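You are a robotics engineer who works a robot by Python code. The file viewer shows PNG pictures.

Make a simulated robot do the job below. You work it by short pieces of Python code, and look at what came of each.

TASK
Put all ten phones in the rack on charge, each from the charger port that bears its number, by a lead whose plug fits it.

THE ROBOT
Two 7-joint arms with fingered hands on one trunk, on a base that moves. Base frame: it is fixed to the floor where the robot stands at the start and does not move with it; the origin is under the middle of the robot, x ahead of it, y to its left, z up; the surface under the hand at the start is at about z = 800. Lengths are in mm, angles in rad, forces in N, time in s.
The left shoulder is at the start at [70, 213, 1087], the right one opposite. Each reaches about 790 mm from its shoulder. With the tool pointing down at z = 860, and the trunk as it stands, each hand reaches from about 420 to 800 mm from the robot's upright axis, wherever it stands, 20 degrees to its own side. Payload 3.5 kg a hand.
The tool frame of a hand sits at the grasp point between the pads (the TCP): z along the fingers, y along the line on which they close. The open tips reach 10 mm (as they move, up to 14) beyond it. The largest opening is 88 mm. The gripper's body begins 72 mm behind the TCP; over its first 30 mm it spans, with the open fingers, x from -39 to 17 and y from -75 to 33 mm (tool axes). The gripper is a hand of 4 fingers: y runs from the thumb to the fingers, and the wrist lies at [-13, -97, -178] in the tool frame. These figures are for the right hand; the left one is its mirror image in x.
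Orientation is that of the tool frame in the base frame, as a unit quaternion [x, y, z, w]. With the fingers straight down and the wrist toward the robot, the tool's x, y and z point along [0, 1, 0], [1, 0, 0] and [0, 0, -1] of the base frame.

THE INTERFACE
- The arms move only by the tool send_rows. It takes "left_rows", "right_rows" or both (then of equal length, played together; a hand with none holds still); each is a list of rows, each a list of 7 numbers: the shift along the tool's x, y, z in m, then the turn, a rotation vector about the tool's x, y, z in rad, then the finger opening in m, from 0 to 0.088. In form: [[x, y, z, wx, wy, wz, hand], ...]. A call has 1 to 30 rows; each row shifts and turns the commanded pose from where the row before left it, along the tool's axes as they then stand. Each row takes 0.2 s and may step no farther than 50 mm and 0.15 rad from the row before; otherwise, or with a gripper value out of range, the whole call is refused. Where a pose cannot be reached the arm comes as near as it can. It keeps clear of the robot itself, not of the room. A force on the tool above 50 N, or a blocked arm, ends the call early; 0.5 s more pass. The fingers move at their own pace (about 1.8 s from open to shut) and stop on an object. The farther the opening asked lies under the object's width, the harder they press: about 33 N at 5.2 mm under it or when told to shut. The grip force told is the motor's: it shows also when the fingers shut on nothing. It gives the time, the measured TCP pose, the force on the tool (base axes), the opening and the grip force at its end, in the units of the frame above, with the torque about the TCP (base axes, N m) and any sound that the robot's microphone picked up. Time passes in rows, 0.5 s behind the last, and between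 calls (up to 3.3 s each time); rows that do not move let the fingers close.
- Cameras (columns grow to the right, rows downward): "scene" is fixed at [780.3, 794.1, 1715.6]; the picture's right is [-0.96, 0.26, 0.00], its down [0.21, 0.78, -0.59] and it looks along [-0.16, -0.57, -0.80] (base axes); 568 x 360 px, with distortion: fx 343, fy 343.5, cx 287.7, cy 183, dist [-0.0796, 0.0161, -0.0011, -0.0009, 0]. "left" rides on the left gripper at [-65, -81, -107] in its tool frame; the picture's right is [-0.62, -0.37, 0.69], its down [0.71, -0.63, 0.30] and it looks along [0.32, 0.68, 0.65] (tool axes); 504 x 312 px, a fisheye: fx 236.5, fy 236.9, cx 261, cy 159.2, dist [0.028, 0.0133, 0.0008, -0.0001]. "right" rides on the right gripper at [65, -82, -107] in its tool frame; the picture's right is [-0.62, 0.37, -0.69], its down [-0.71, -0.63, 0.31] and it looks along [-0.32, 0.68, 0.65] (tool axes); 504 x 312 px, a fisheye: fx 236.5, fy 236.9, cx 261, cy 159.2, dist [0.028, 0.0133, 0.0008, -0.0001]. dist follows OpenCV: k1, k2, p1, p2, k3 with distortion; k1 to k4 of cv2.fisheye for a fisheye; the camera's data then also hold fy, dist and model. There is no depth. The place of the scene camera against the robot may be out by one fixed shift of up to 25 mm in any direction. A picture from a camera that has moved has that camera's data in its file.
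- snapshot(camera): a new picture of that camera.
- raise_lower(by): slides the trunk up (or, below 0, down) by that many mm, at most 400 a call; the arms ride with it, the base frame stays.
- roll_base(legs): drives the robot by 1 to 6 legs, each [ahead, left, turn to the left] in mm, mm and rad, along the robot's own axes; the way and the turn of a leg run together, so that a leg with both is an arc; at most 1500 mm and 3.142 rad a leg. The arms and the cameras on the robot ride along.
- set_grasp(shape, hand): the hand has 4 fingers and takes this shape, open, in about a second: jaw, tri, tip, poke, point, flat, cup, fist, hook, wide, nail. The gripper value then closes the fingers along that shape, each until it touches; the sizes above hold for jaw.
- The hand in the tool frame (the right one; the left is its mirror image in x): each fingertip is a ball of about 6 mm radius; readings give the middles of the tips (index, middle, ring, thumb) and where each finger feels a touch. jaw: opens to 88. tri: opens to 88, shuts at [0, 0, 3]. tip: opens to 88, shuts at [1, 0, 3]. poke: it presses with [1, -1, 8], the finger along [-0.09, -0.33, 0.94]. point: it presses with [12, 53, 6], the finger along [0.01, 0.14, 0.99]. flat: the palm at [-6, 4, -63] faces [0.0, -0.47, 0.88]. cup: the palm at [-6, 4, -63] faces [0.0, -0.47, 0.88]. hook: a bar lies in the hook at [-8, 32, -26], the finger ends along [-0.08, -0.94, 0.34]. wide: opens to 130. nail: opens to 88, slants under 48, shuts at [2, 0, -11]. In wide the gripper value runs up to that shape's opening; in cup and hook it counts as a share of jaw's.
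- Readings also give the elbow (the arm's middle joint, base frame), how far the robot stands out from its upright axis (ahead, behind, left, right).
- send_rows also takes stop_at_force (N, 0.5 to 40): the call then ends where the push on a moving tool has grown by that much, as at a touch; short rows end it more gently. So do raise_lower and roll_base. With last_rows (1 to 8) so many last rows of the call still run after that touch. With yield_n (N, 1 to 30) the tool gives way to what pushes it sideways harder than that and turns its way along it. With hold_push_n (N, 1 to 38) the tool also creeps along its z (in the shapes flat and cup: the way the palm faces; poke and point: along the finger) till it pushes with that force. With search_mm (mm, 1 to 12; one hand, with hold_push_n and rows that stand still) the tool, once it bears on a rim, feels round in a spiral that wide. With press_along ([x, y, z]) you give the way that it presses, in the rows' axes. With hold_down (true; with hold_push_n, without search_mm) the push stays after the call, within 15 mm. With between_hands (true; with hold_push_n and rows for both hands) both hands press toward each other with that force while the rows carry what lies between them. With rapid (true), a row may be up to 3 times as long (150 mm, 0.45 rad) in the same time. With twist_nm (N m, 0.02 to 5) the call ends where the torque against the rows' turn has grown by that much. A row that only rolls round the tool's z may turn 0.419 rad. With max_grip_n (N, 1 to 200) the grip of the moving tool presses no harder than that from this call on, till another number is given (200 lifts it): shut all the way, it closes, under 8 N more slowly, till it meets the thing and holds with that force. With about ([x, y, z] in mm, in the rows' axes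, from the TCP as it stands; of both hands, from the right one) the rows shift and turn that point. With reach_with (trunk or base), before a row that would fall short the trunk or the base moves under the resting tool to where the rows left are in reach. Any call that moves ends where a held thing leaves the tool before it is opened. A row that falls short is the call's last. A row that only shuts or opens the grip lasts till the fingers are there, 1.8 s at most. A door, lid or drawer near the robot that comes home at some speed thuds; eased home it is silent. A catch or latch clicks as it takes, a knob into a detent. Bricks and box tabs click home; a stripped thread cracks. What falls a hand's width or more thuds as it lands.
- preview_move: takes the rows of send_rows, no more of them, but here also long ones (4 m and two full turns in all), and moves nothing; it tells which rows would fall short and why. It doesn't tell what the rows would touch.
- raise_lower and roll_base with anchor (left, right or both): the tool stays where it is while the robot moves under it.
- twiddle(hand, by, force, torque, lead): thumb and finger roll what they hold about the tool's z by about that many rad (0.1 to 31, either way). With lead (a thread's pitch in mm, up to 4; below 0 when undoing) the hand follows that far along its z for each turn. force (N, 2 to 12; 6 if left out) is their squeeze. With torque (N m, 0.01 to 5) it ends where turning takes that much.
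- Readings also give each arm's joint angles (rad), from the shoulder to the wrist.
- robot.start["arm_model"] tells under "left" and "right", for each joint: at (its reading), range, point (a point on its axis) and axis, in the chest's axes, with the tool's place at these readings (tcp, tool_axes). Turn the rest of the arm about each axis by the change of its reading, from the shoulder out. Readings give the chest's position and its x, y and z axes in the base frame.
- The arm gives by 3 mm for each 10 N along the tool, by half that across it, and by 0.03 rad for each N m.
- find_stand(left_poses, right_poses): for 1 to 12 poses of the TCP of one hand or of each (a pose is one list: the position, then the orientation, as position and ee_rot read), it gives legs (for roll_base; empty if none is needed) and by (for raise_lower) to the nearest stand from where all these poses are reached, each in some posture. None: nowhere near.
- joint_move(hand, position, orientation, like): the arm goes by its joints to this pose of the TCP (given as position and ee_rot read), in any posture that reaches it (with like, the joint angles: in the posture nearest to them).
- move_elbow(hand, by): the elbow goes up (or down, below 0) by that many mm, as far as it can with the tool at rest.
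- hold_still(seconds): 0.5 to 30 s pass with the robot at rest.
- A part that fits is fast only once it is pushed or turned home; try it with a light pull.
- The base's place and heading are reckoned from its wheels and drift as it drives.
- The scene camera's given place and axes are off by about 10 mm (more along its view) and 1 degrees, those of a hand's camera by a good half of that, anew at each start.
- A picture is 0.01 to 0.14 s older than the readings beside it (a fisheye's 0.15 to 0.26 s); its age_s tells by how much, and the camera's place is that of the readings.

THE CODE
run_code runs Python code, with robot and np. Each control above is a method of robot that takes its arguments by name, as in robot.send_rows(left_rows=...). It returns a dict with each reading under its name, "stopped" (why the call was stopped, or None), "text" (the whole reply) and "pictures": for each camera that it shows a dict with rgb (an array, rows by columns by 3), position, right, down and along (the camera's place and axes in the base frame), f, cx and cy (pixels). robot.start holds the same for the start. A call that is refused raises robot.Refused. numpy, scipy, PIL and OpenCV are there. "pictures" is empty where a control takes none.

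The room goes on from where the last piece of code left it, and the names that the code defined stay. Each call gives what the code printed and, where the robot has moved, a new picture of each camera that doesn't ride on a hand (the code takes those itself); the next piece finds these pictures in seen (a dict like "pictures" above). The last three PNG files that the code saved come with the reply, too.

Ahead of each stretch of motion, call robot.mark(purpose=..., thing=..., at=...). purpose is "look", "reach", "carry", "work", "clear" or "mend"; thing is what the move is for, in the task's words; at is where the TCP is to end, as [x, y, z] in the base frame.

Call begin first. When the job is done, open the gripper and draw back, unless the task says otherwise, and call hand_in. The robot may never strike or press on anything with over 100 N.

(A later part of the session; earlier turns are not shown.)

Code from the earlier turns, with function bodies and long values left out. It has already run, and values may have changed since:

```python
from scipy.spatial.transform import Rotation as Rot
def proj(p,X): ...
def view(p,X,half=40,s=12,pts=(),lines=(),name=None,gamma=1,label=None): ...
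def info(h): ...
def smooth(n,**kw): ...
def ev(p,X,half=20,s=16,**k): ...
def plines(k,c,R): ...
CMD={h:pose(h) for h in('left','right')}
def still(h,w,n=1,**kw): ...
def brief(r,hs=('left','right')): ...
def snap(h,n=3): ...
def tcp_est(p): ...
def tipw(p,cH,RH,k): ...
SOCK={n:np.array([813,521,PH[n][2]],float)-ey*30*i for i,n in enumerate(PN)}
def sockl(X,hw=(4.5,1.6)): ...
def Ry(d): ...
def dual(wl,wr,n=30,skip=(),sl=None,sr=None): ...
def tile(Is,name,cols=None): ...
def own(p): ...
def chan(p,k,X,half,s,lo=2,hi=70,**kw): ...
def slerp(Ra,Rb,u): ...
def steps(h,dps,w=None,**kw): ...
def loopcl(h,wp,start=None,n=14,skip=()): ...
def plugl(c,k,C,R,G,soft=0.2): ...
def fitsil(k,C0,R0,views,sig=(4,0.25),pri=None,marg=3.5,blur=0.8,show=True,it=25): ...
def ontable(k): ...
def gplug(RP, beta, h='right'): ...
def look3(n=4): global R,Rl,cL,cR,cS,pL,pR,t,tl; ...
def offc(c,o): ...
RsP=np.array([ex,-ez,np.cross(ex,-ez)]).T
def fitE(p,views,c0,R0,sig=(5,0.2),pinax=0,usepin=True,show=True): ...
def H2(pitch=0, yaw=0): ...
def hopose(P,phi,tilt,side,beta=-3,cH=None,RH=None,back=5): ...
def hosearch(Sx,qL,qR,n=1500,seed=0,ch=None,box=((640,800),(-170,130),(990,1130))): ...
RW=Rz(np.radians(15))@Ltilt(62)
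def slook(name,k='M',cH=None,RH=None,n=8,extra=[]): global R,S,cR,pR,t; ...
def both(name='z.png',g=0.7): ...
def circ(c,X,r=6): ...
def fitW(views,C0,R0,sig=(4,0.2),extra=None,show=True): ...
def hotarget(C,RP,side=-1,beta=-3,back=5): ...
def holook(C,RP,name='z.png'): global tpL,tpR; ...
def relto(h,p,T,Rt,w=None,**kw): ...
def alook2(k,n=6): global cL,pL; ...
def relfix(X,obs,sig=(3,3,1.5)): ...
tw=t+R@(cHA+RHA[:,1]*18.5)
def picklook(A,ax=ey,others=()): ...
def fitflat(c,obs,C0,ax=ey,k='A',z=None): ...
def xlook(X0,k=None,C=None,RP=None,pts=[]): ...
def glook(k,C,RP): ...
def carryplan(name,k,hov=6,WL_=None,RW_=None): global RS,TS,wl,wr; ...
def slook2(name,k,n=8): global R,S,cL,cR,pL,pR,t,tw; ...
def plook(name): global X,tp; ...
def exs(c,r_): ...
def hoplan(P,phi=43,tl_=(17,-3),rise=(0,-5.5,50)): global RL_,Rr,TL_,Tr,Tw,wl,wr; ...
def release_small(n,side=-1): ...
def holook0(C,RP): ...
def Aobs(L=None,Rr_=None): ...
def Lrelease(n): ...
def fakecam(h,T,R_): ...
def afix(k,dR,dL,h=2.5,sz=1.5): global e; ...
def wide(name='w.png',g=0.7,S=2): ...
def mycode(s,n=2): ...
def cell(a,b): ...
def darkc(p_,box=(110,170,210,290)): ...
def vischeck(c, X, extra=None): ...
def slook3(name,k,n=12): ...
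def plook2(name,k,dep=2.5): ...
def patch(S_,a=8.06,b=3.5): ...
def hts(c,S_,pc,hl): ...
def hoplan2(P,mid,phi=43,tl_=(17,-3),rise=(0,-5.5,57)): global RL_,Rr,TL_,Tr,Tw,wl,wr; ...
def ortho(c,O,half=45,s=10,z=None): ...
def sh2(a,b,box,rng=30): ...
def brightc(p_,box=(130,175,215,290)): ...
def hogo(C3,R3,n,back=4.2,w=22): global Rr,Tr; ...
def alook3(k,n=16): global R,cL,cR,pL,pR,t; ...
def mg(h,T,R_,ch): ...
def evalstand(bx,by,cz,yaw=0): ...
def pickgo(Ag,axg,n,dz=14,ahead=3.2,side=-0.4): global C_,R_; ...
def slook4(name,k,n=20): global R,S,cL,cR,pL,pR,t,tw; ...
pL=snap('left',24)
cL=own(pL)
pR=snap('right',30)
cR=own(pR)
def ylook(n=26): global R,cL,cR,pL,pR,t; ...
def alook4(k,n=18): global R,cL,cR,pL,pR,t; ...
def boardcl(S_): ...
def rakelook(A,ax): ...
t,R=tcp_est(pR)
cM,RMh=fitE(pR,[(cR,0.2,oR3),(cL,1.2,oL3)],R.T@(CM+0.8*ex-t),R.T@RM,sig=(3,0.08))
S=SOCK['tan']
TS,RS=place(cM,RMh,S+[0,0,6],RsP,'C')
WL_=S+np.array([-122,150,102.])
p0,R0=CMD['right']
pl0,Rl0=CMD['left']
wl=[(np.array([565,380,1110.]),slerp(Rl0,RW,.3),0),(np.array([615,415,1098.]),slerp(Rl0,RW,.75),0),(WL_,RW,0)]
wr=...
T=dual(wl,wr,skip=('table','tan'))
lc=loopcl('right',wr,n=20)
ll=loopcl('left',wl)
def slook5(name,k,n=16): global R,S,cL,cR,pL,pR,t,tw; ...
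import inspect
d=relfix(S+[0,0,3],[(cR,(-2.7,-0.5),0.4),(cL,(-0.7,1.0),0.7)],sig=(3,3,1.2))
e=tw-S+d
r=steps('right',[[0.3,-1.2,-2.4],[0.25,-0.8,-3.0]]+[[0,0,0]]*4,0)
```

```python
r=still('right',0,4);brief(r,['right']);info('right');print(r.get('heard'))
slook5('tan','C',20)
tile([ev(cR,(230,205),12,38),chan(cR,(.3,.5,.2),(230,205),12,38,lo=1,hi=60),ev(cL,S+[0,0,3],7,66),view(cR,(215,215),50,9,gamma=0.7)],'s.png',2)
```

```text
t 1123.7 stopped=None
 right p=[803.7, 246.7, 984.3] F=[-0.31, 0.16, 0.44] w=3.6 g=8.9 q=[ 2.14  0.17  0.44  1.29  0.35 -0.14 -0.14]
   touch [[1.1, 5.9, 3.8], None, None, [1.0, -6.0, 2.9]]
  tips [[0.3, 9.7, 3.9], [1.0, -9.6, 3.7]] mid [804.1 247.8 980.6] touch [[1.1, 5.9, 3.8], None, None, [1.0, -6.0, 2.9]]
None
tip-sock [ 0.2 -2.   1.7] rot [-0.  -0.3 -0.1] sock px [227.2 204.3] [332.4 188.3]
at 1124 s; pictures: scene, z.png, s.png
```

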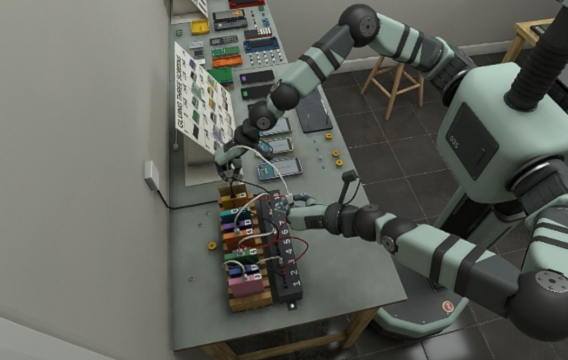

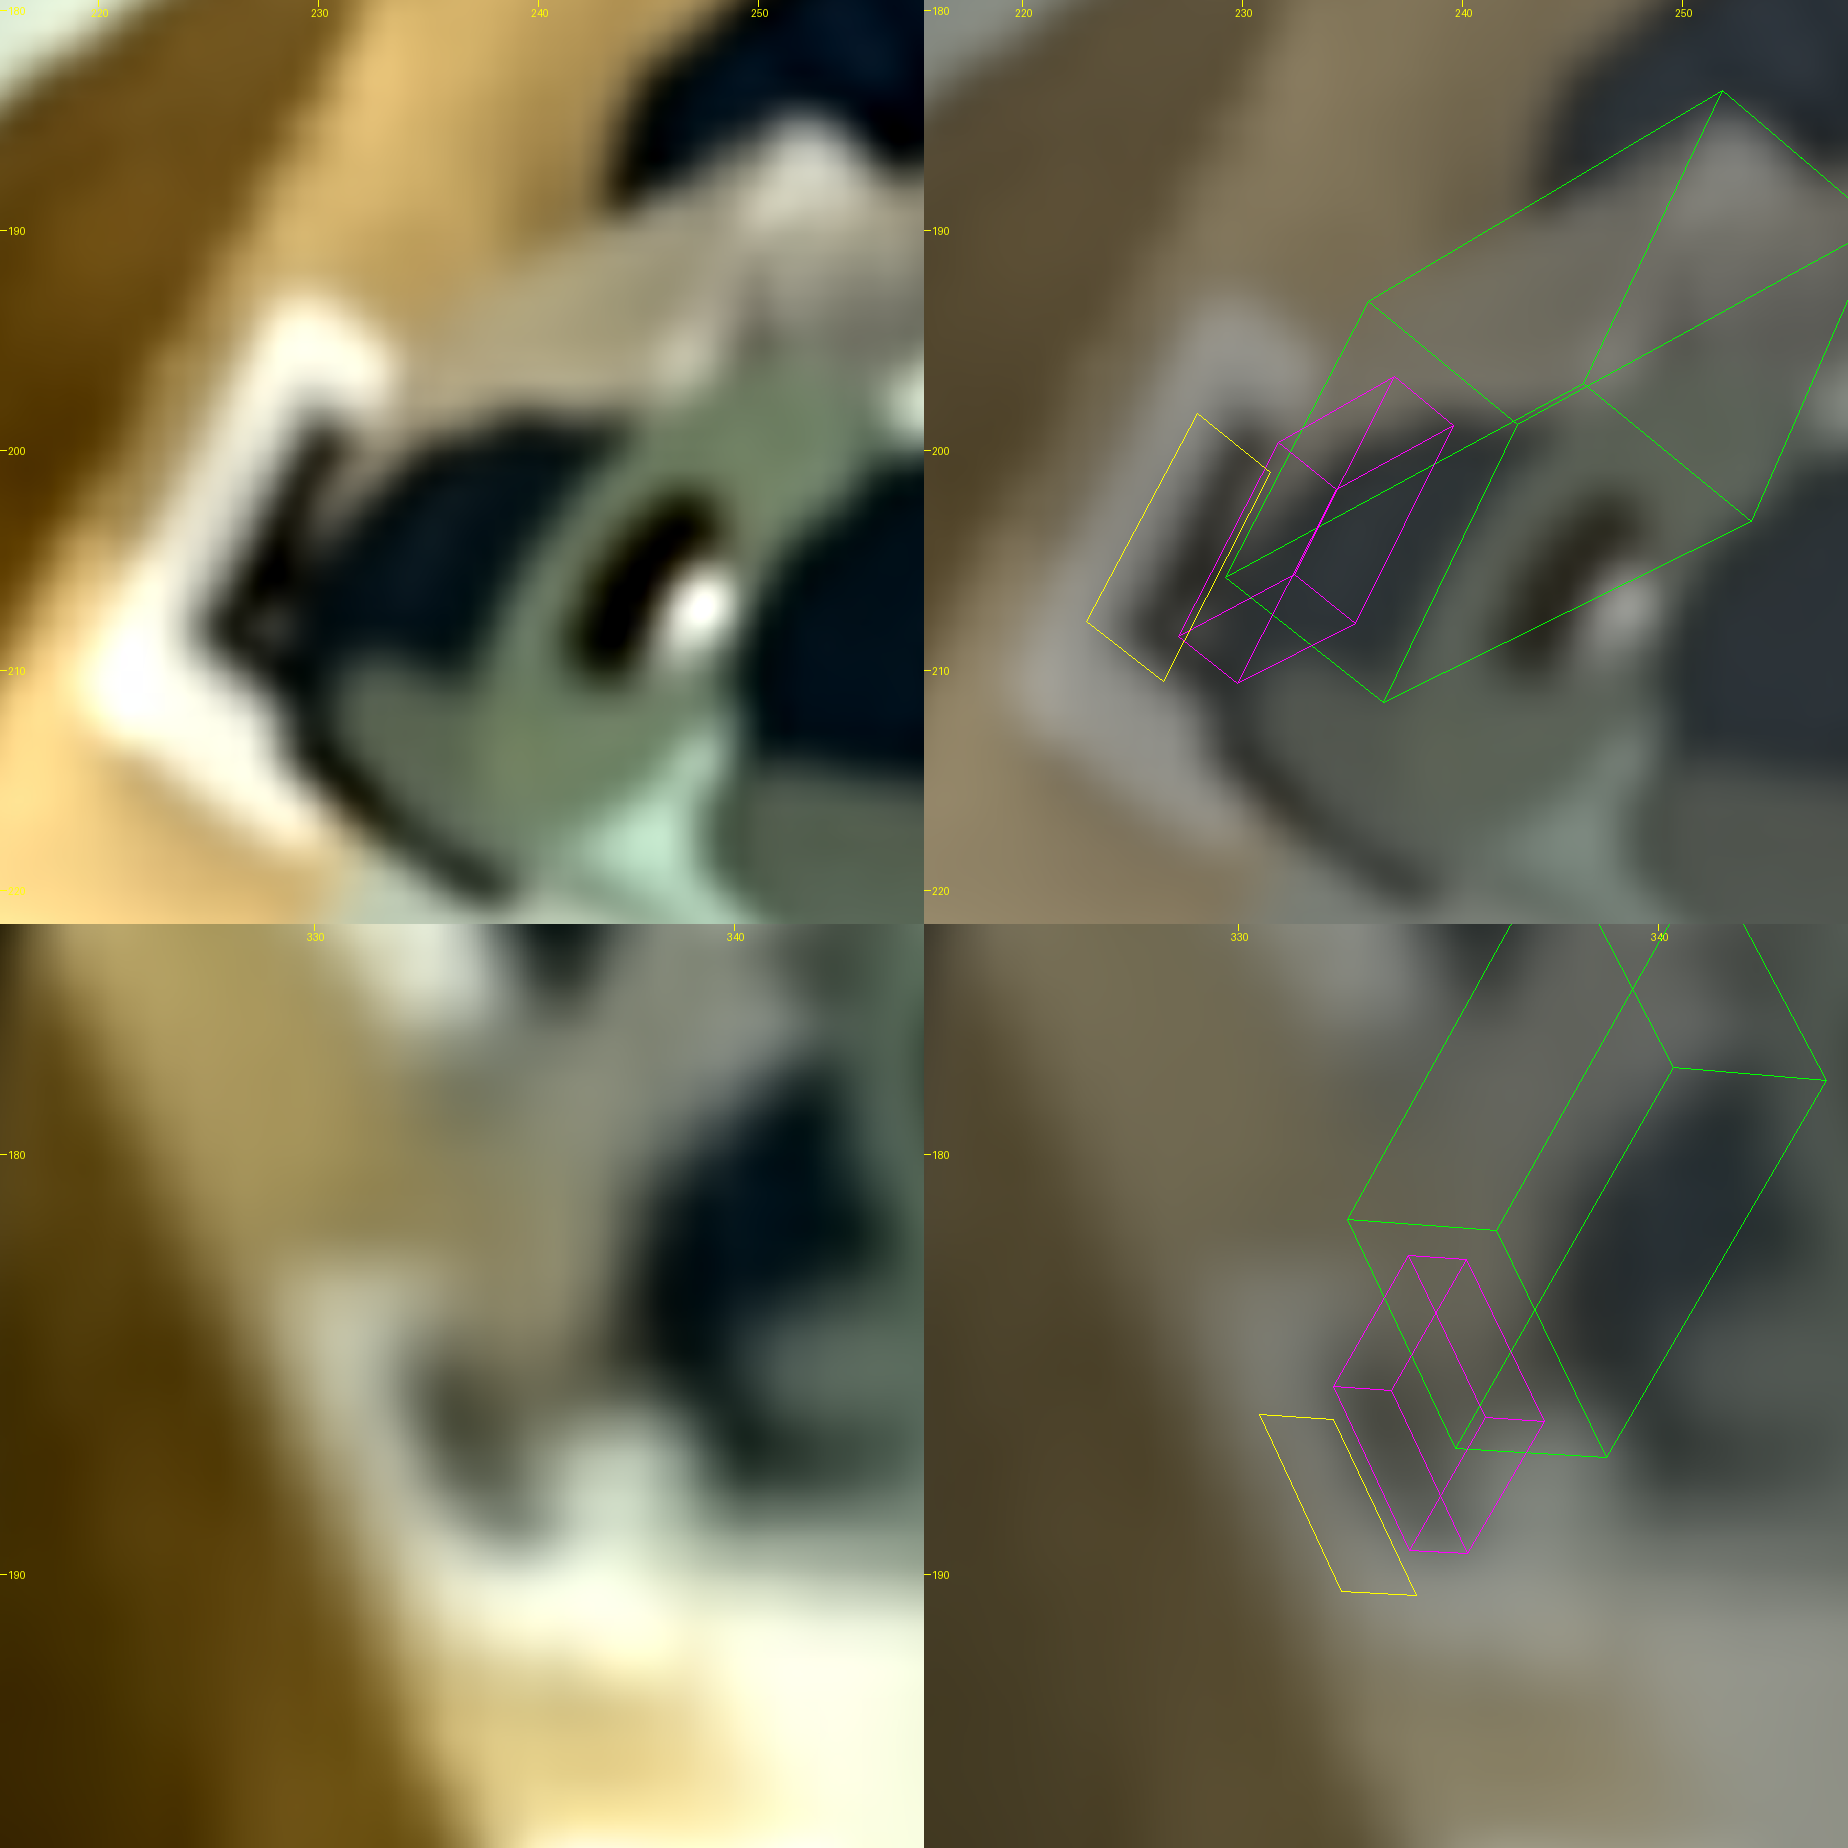

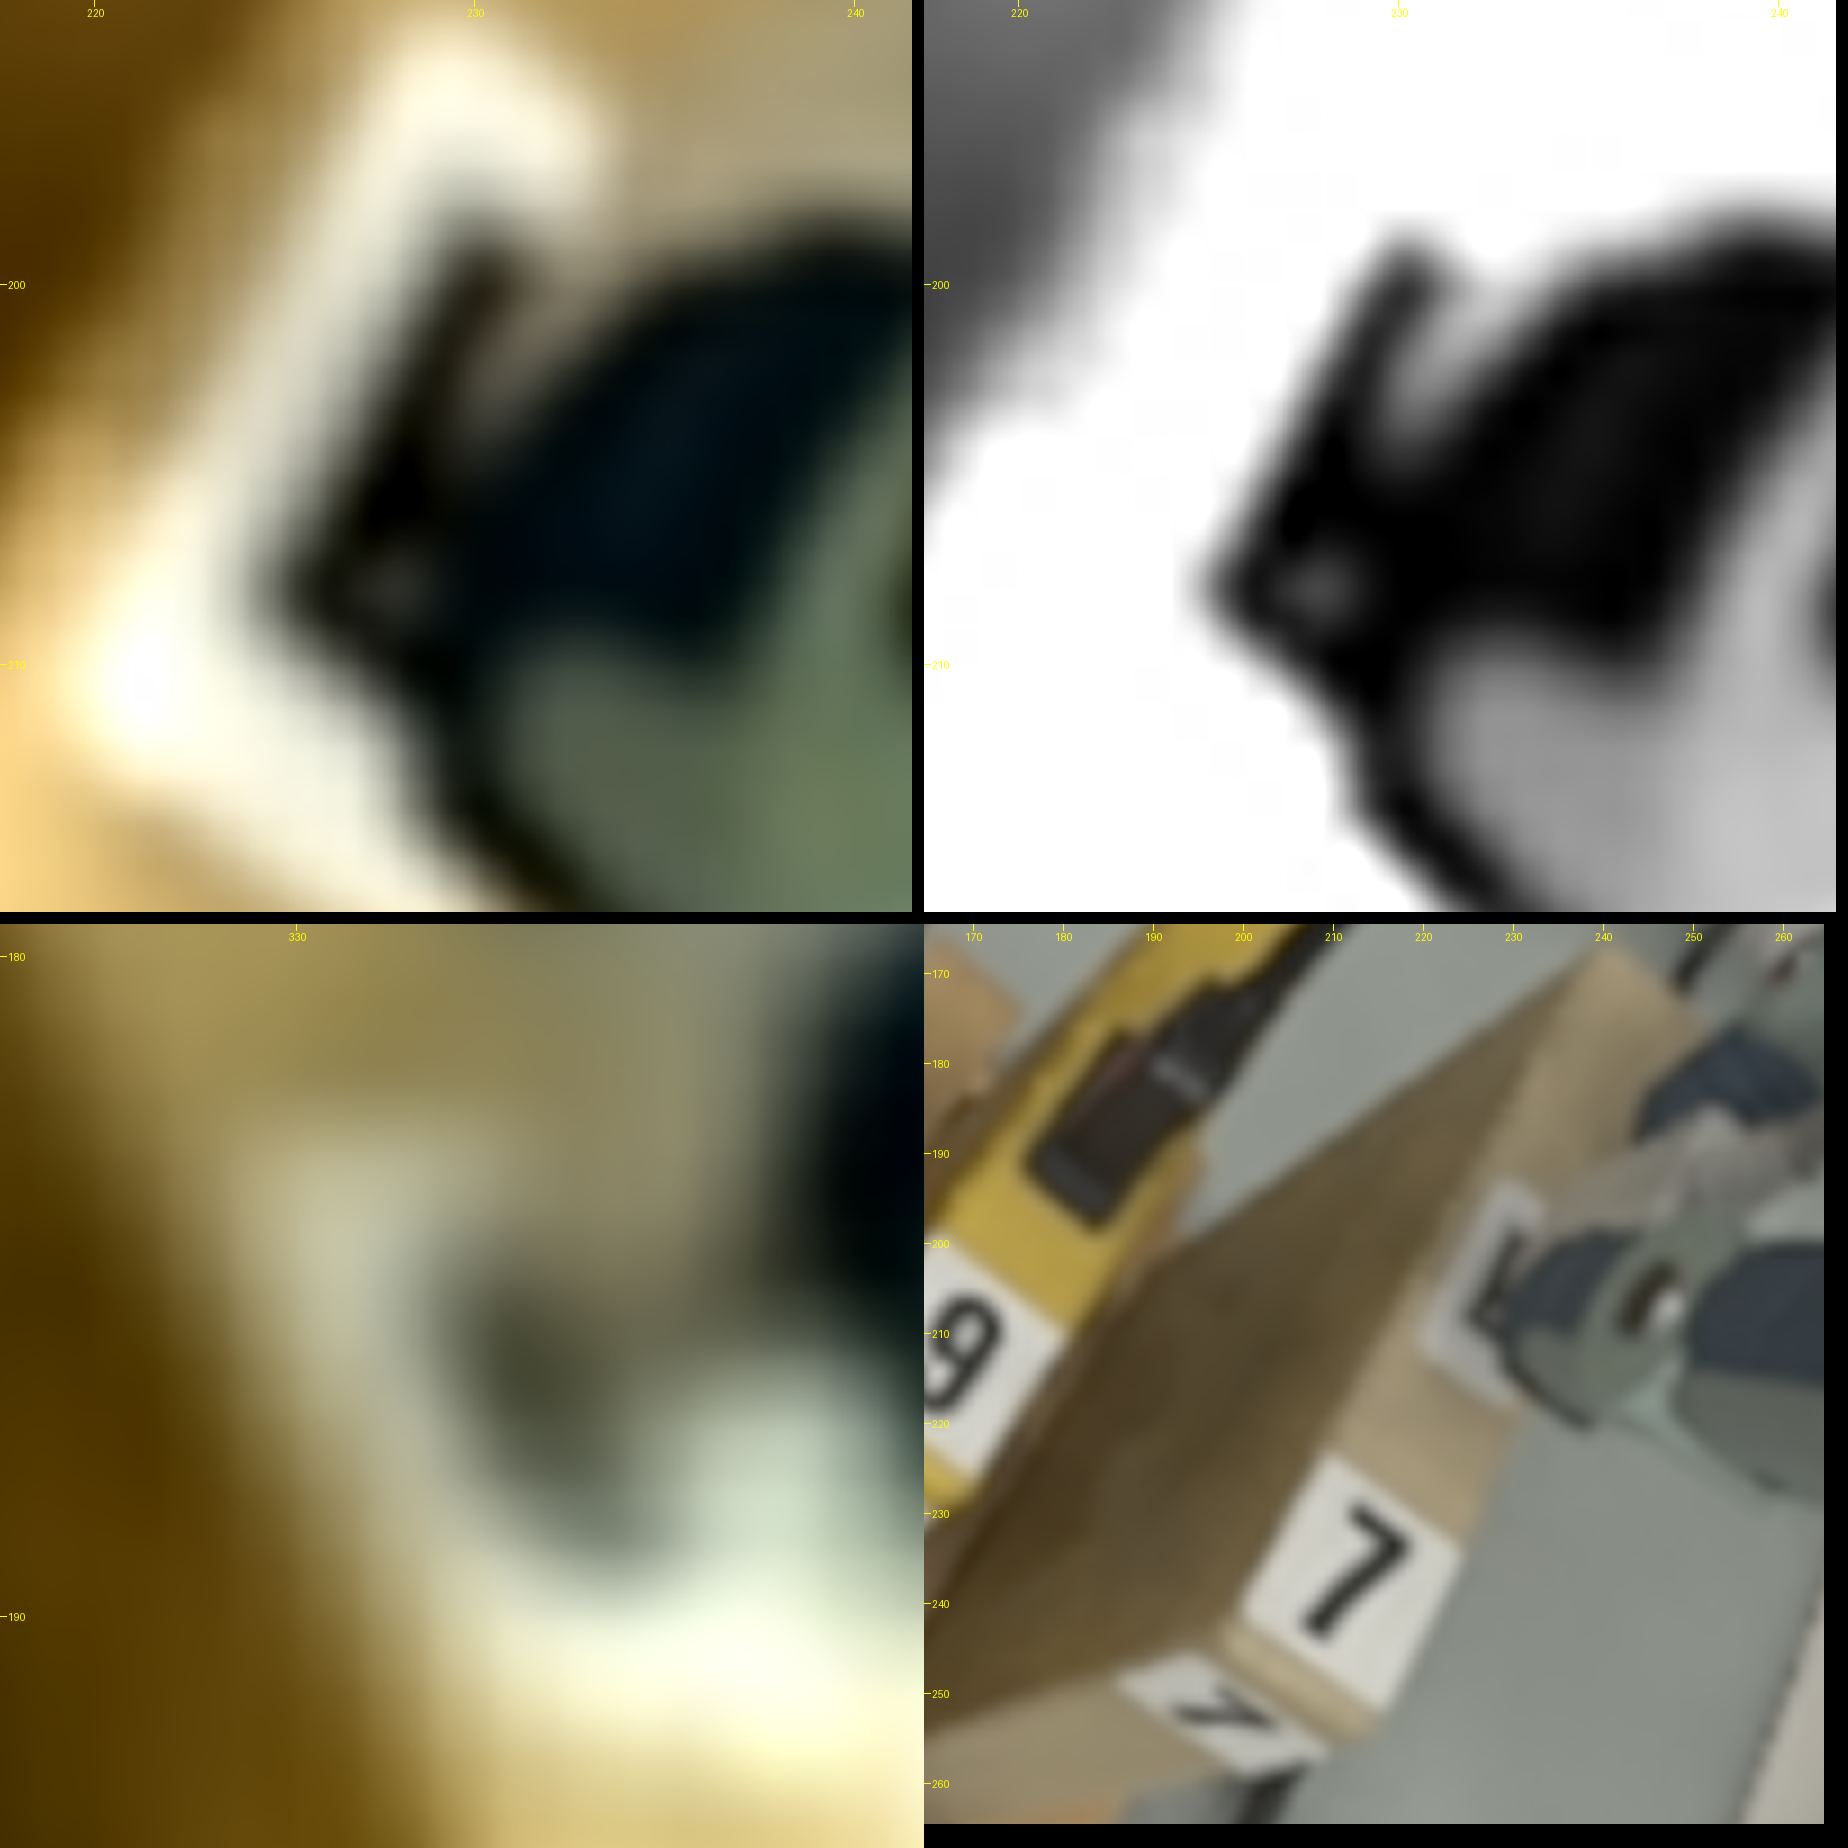

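```python
r=steps('right',[[0,0.1,-1.2]]+[[0,0,-1.5]]*5,0,stop_at_force=3.0,max_grip_n=10);print(r.get('heard'));r=still('right',0,2);print(r.get('heard'));slook5('tan','C');print(r['right_contact_force'],CMD['right'][0])
```

```text
t 1125.2 stopped=stopped in row 5 (right hand): the force on the tool changed by as much as was asked; the commanded pose now lies on the row's line, as far along as the tool got
 right p=[803.9, 245.8, 982.3] F=[0.0, -0.6, 1.5] w=5.3 g=10.4 q=[ 2.14  0.17  0.44  1.28  0.34 -0.13 -0.14]
   touch [[1.8, 5.9, 4.8], None, None, [1.2, -6.2, 2.4]]
  tips [[2.0, 9.2, 3.9], [0.1, -10.0, 1.2]] mid [803.7 247.2 979.9] touch [[1.8, 5.9, 4.8], None, None, [1.2, -6.2, 2.4]]
None
None
tip-sock [ 0.7 -2.4 -0.5] rot [ 0.  -0.3 -0. ] sock px [228.1 203.7] [332.4 188.4]
[0.3, 0.0, 0.9] [803.9 245.8 982.3]
at 1126 s; pictures: scene, z.png
```

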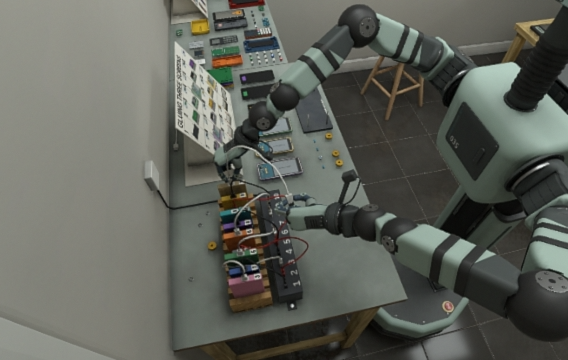

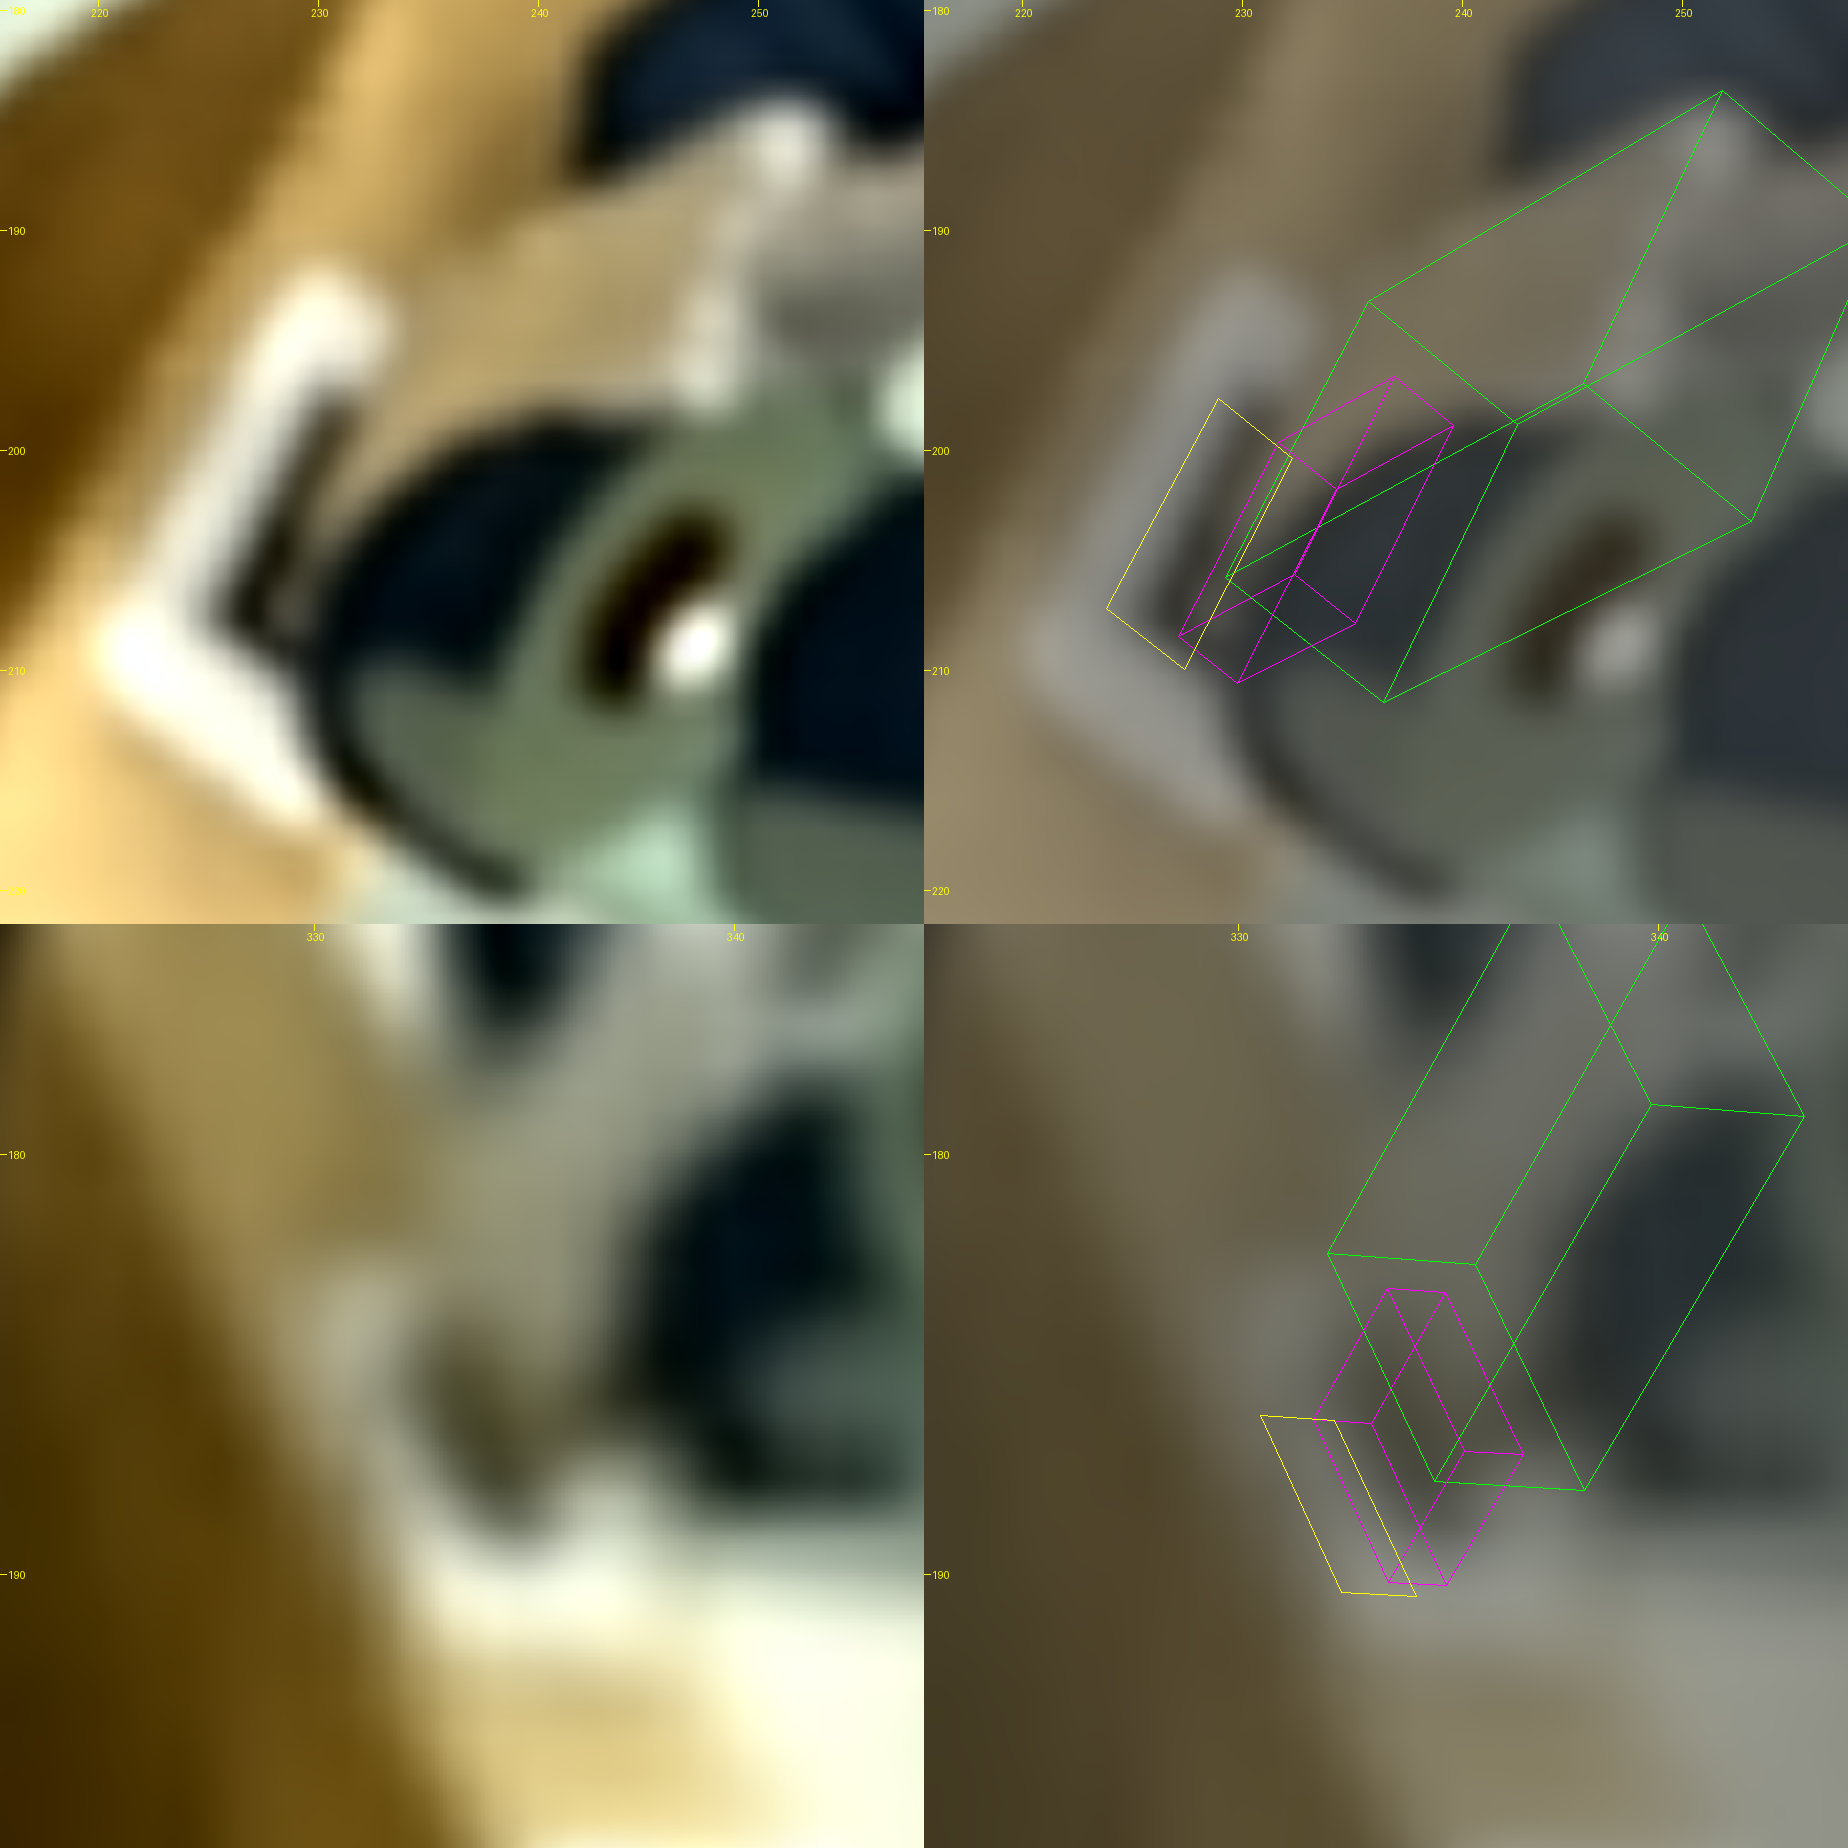

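```python
r=steps('right',[[-0.1,0.4,-1.3],[-0.1,0.3,-1.7],[0,0.1,-1.7]]+[[0,0,0]]*3,0,max_grip_n=11);print(r.get('heard'));slook5('tan','C');print(r['right_contact_force'],CMD['right'][0])
```

```text
t 1127.2 stopped=None
 right p=[805.4, 245.8, 978.9] F=[-0.4, 0.06, 6.4] w=5.3 g=11.9 q=[ 2.13  0.17  0.44  1.28  0.34 -0.13 -0.14]
   touch [[6.0, 5.6, 3.3], None, None, [3.6, -6.8, 3.6]]
  tips [[6.9, 7.9, 3.9], [2.7, -11.4, 2.9]] mid [804.2 251.1 976.1] touch [[6.0, 5.6, 3.3], None, None, [3.6, -6.8, 3.6]]
None
tip-sock [ 1.4 -2.1 -3.7] rot [ 0.  -0.5 -0.1] sock px [230.6 203.4] [332.1 188.2]
[0.0, -0.6, 6.0] [803.7 246.6 977.6]
at 1127 s; pictures: scene, z.png
```

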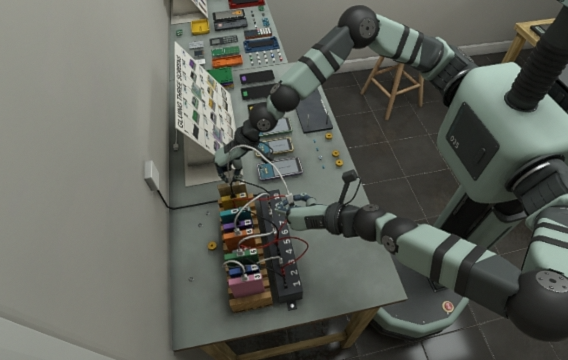

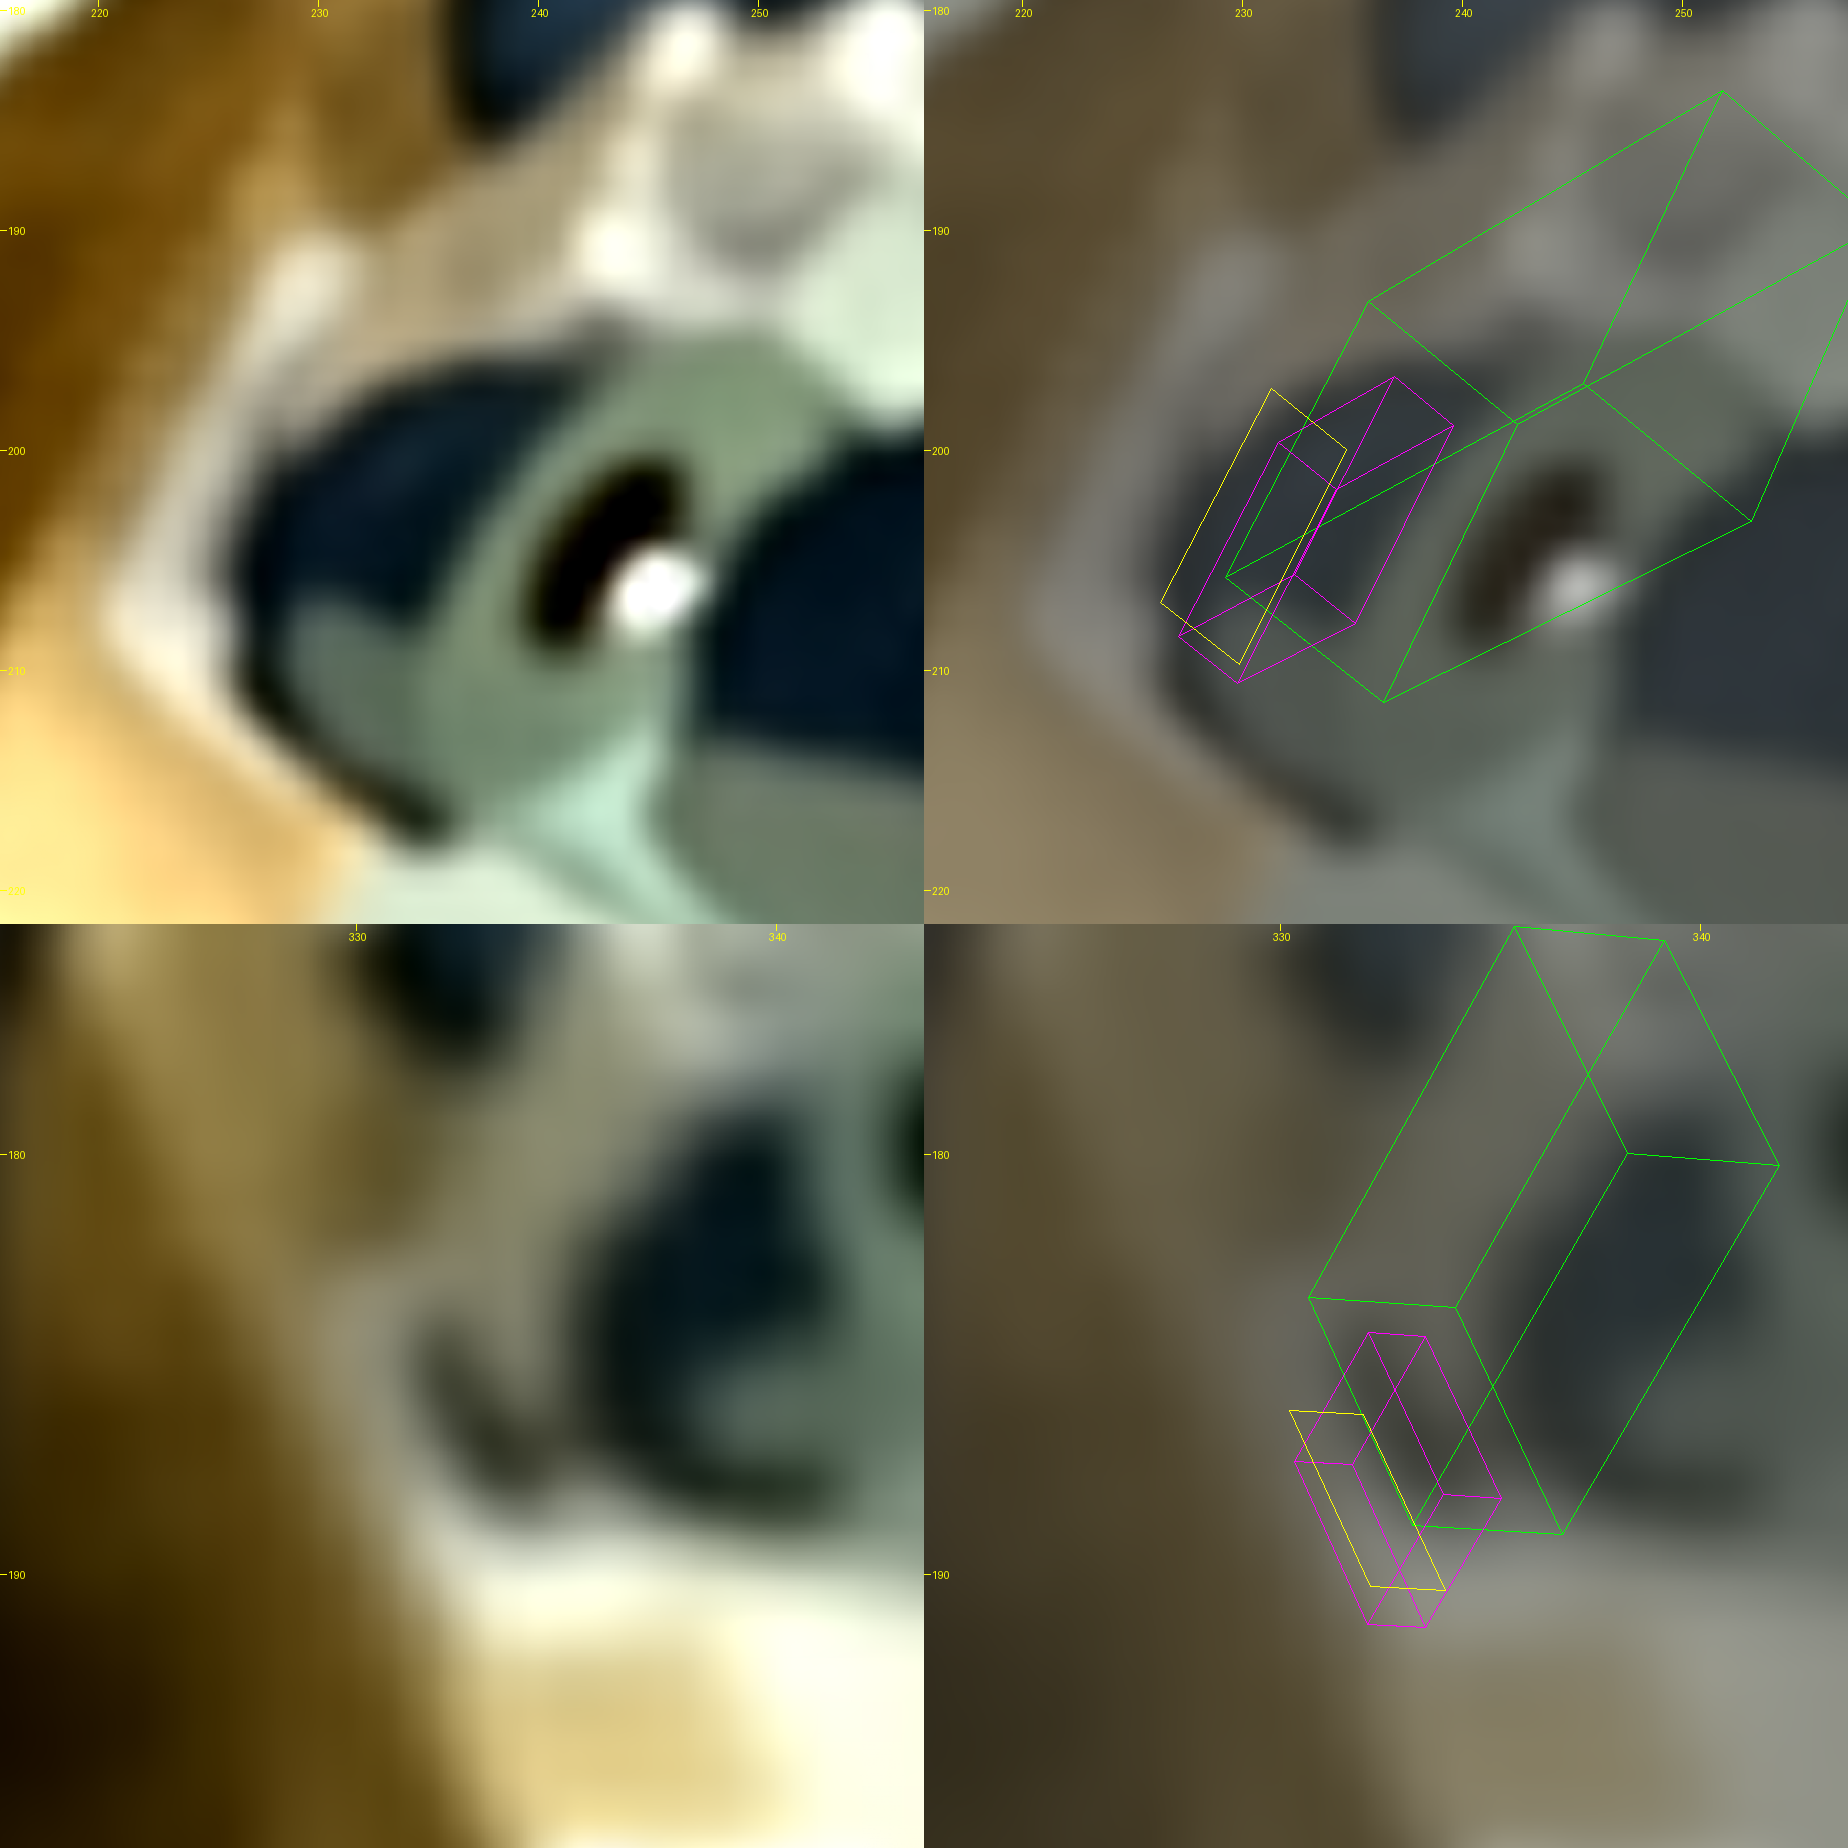

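```python
print(R.round(2))
r=steps('right',[[-0.4,-1.3,0.4],[-0.4,-1.3,0.2],[-0.2,-1.0,0]]+[[0,0,0]]*3,0,max_grip_n=12);print(r.get('heard'));slook5('tan','C');print(r['right_contact_force'],CMD['right'][0])
```

```text
[[ 0.07  1.    0.07]
 [ 0.99 -0.08  0.13]
 [ 0.14  0.06 -0.99]]
t 1128.8 stopped=None
 right p=[802.9, 244.7, 980.3] F=[0.63, -0.08, 4.1] w=4.8 g=11.8 q=[ 2.14  0.17  0.43  1.29  0.34 -0.12 -0.14]
   touch [[2.4, 6.7, 3.9], None, None, [1.7, -6.3, 3.6]]
  tips [[2.9, 8.7, 4.8], [1.7, -10.1, 3.1]] mid [802.6 247.6 976.7] touch [[2.4, 6.7, 3.9], None, None, [1.7, -6.3, 3.6]]
None
tip-sock [ 0.2 -3.5 -3.3] rot [ 0.1 -0.4 -0.1] sock px [229.3 201. ] [332.1 188.3]
[-0.3, 0.8, 5.0] [802.7 243.  978.2]
at 1129 s; pictures: scene, z.png
```

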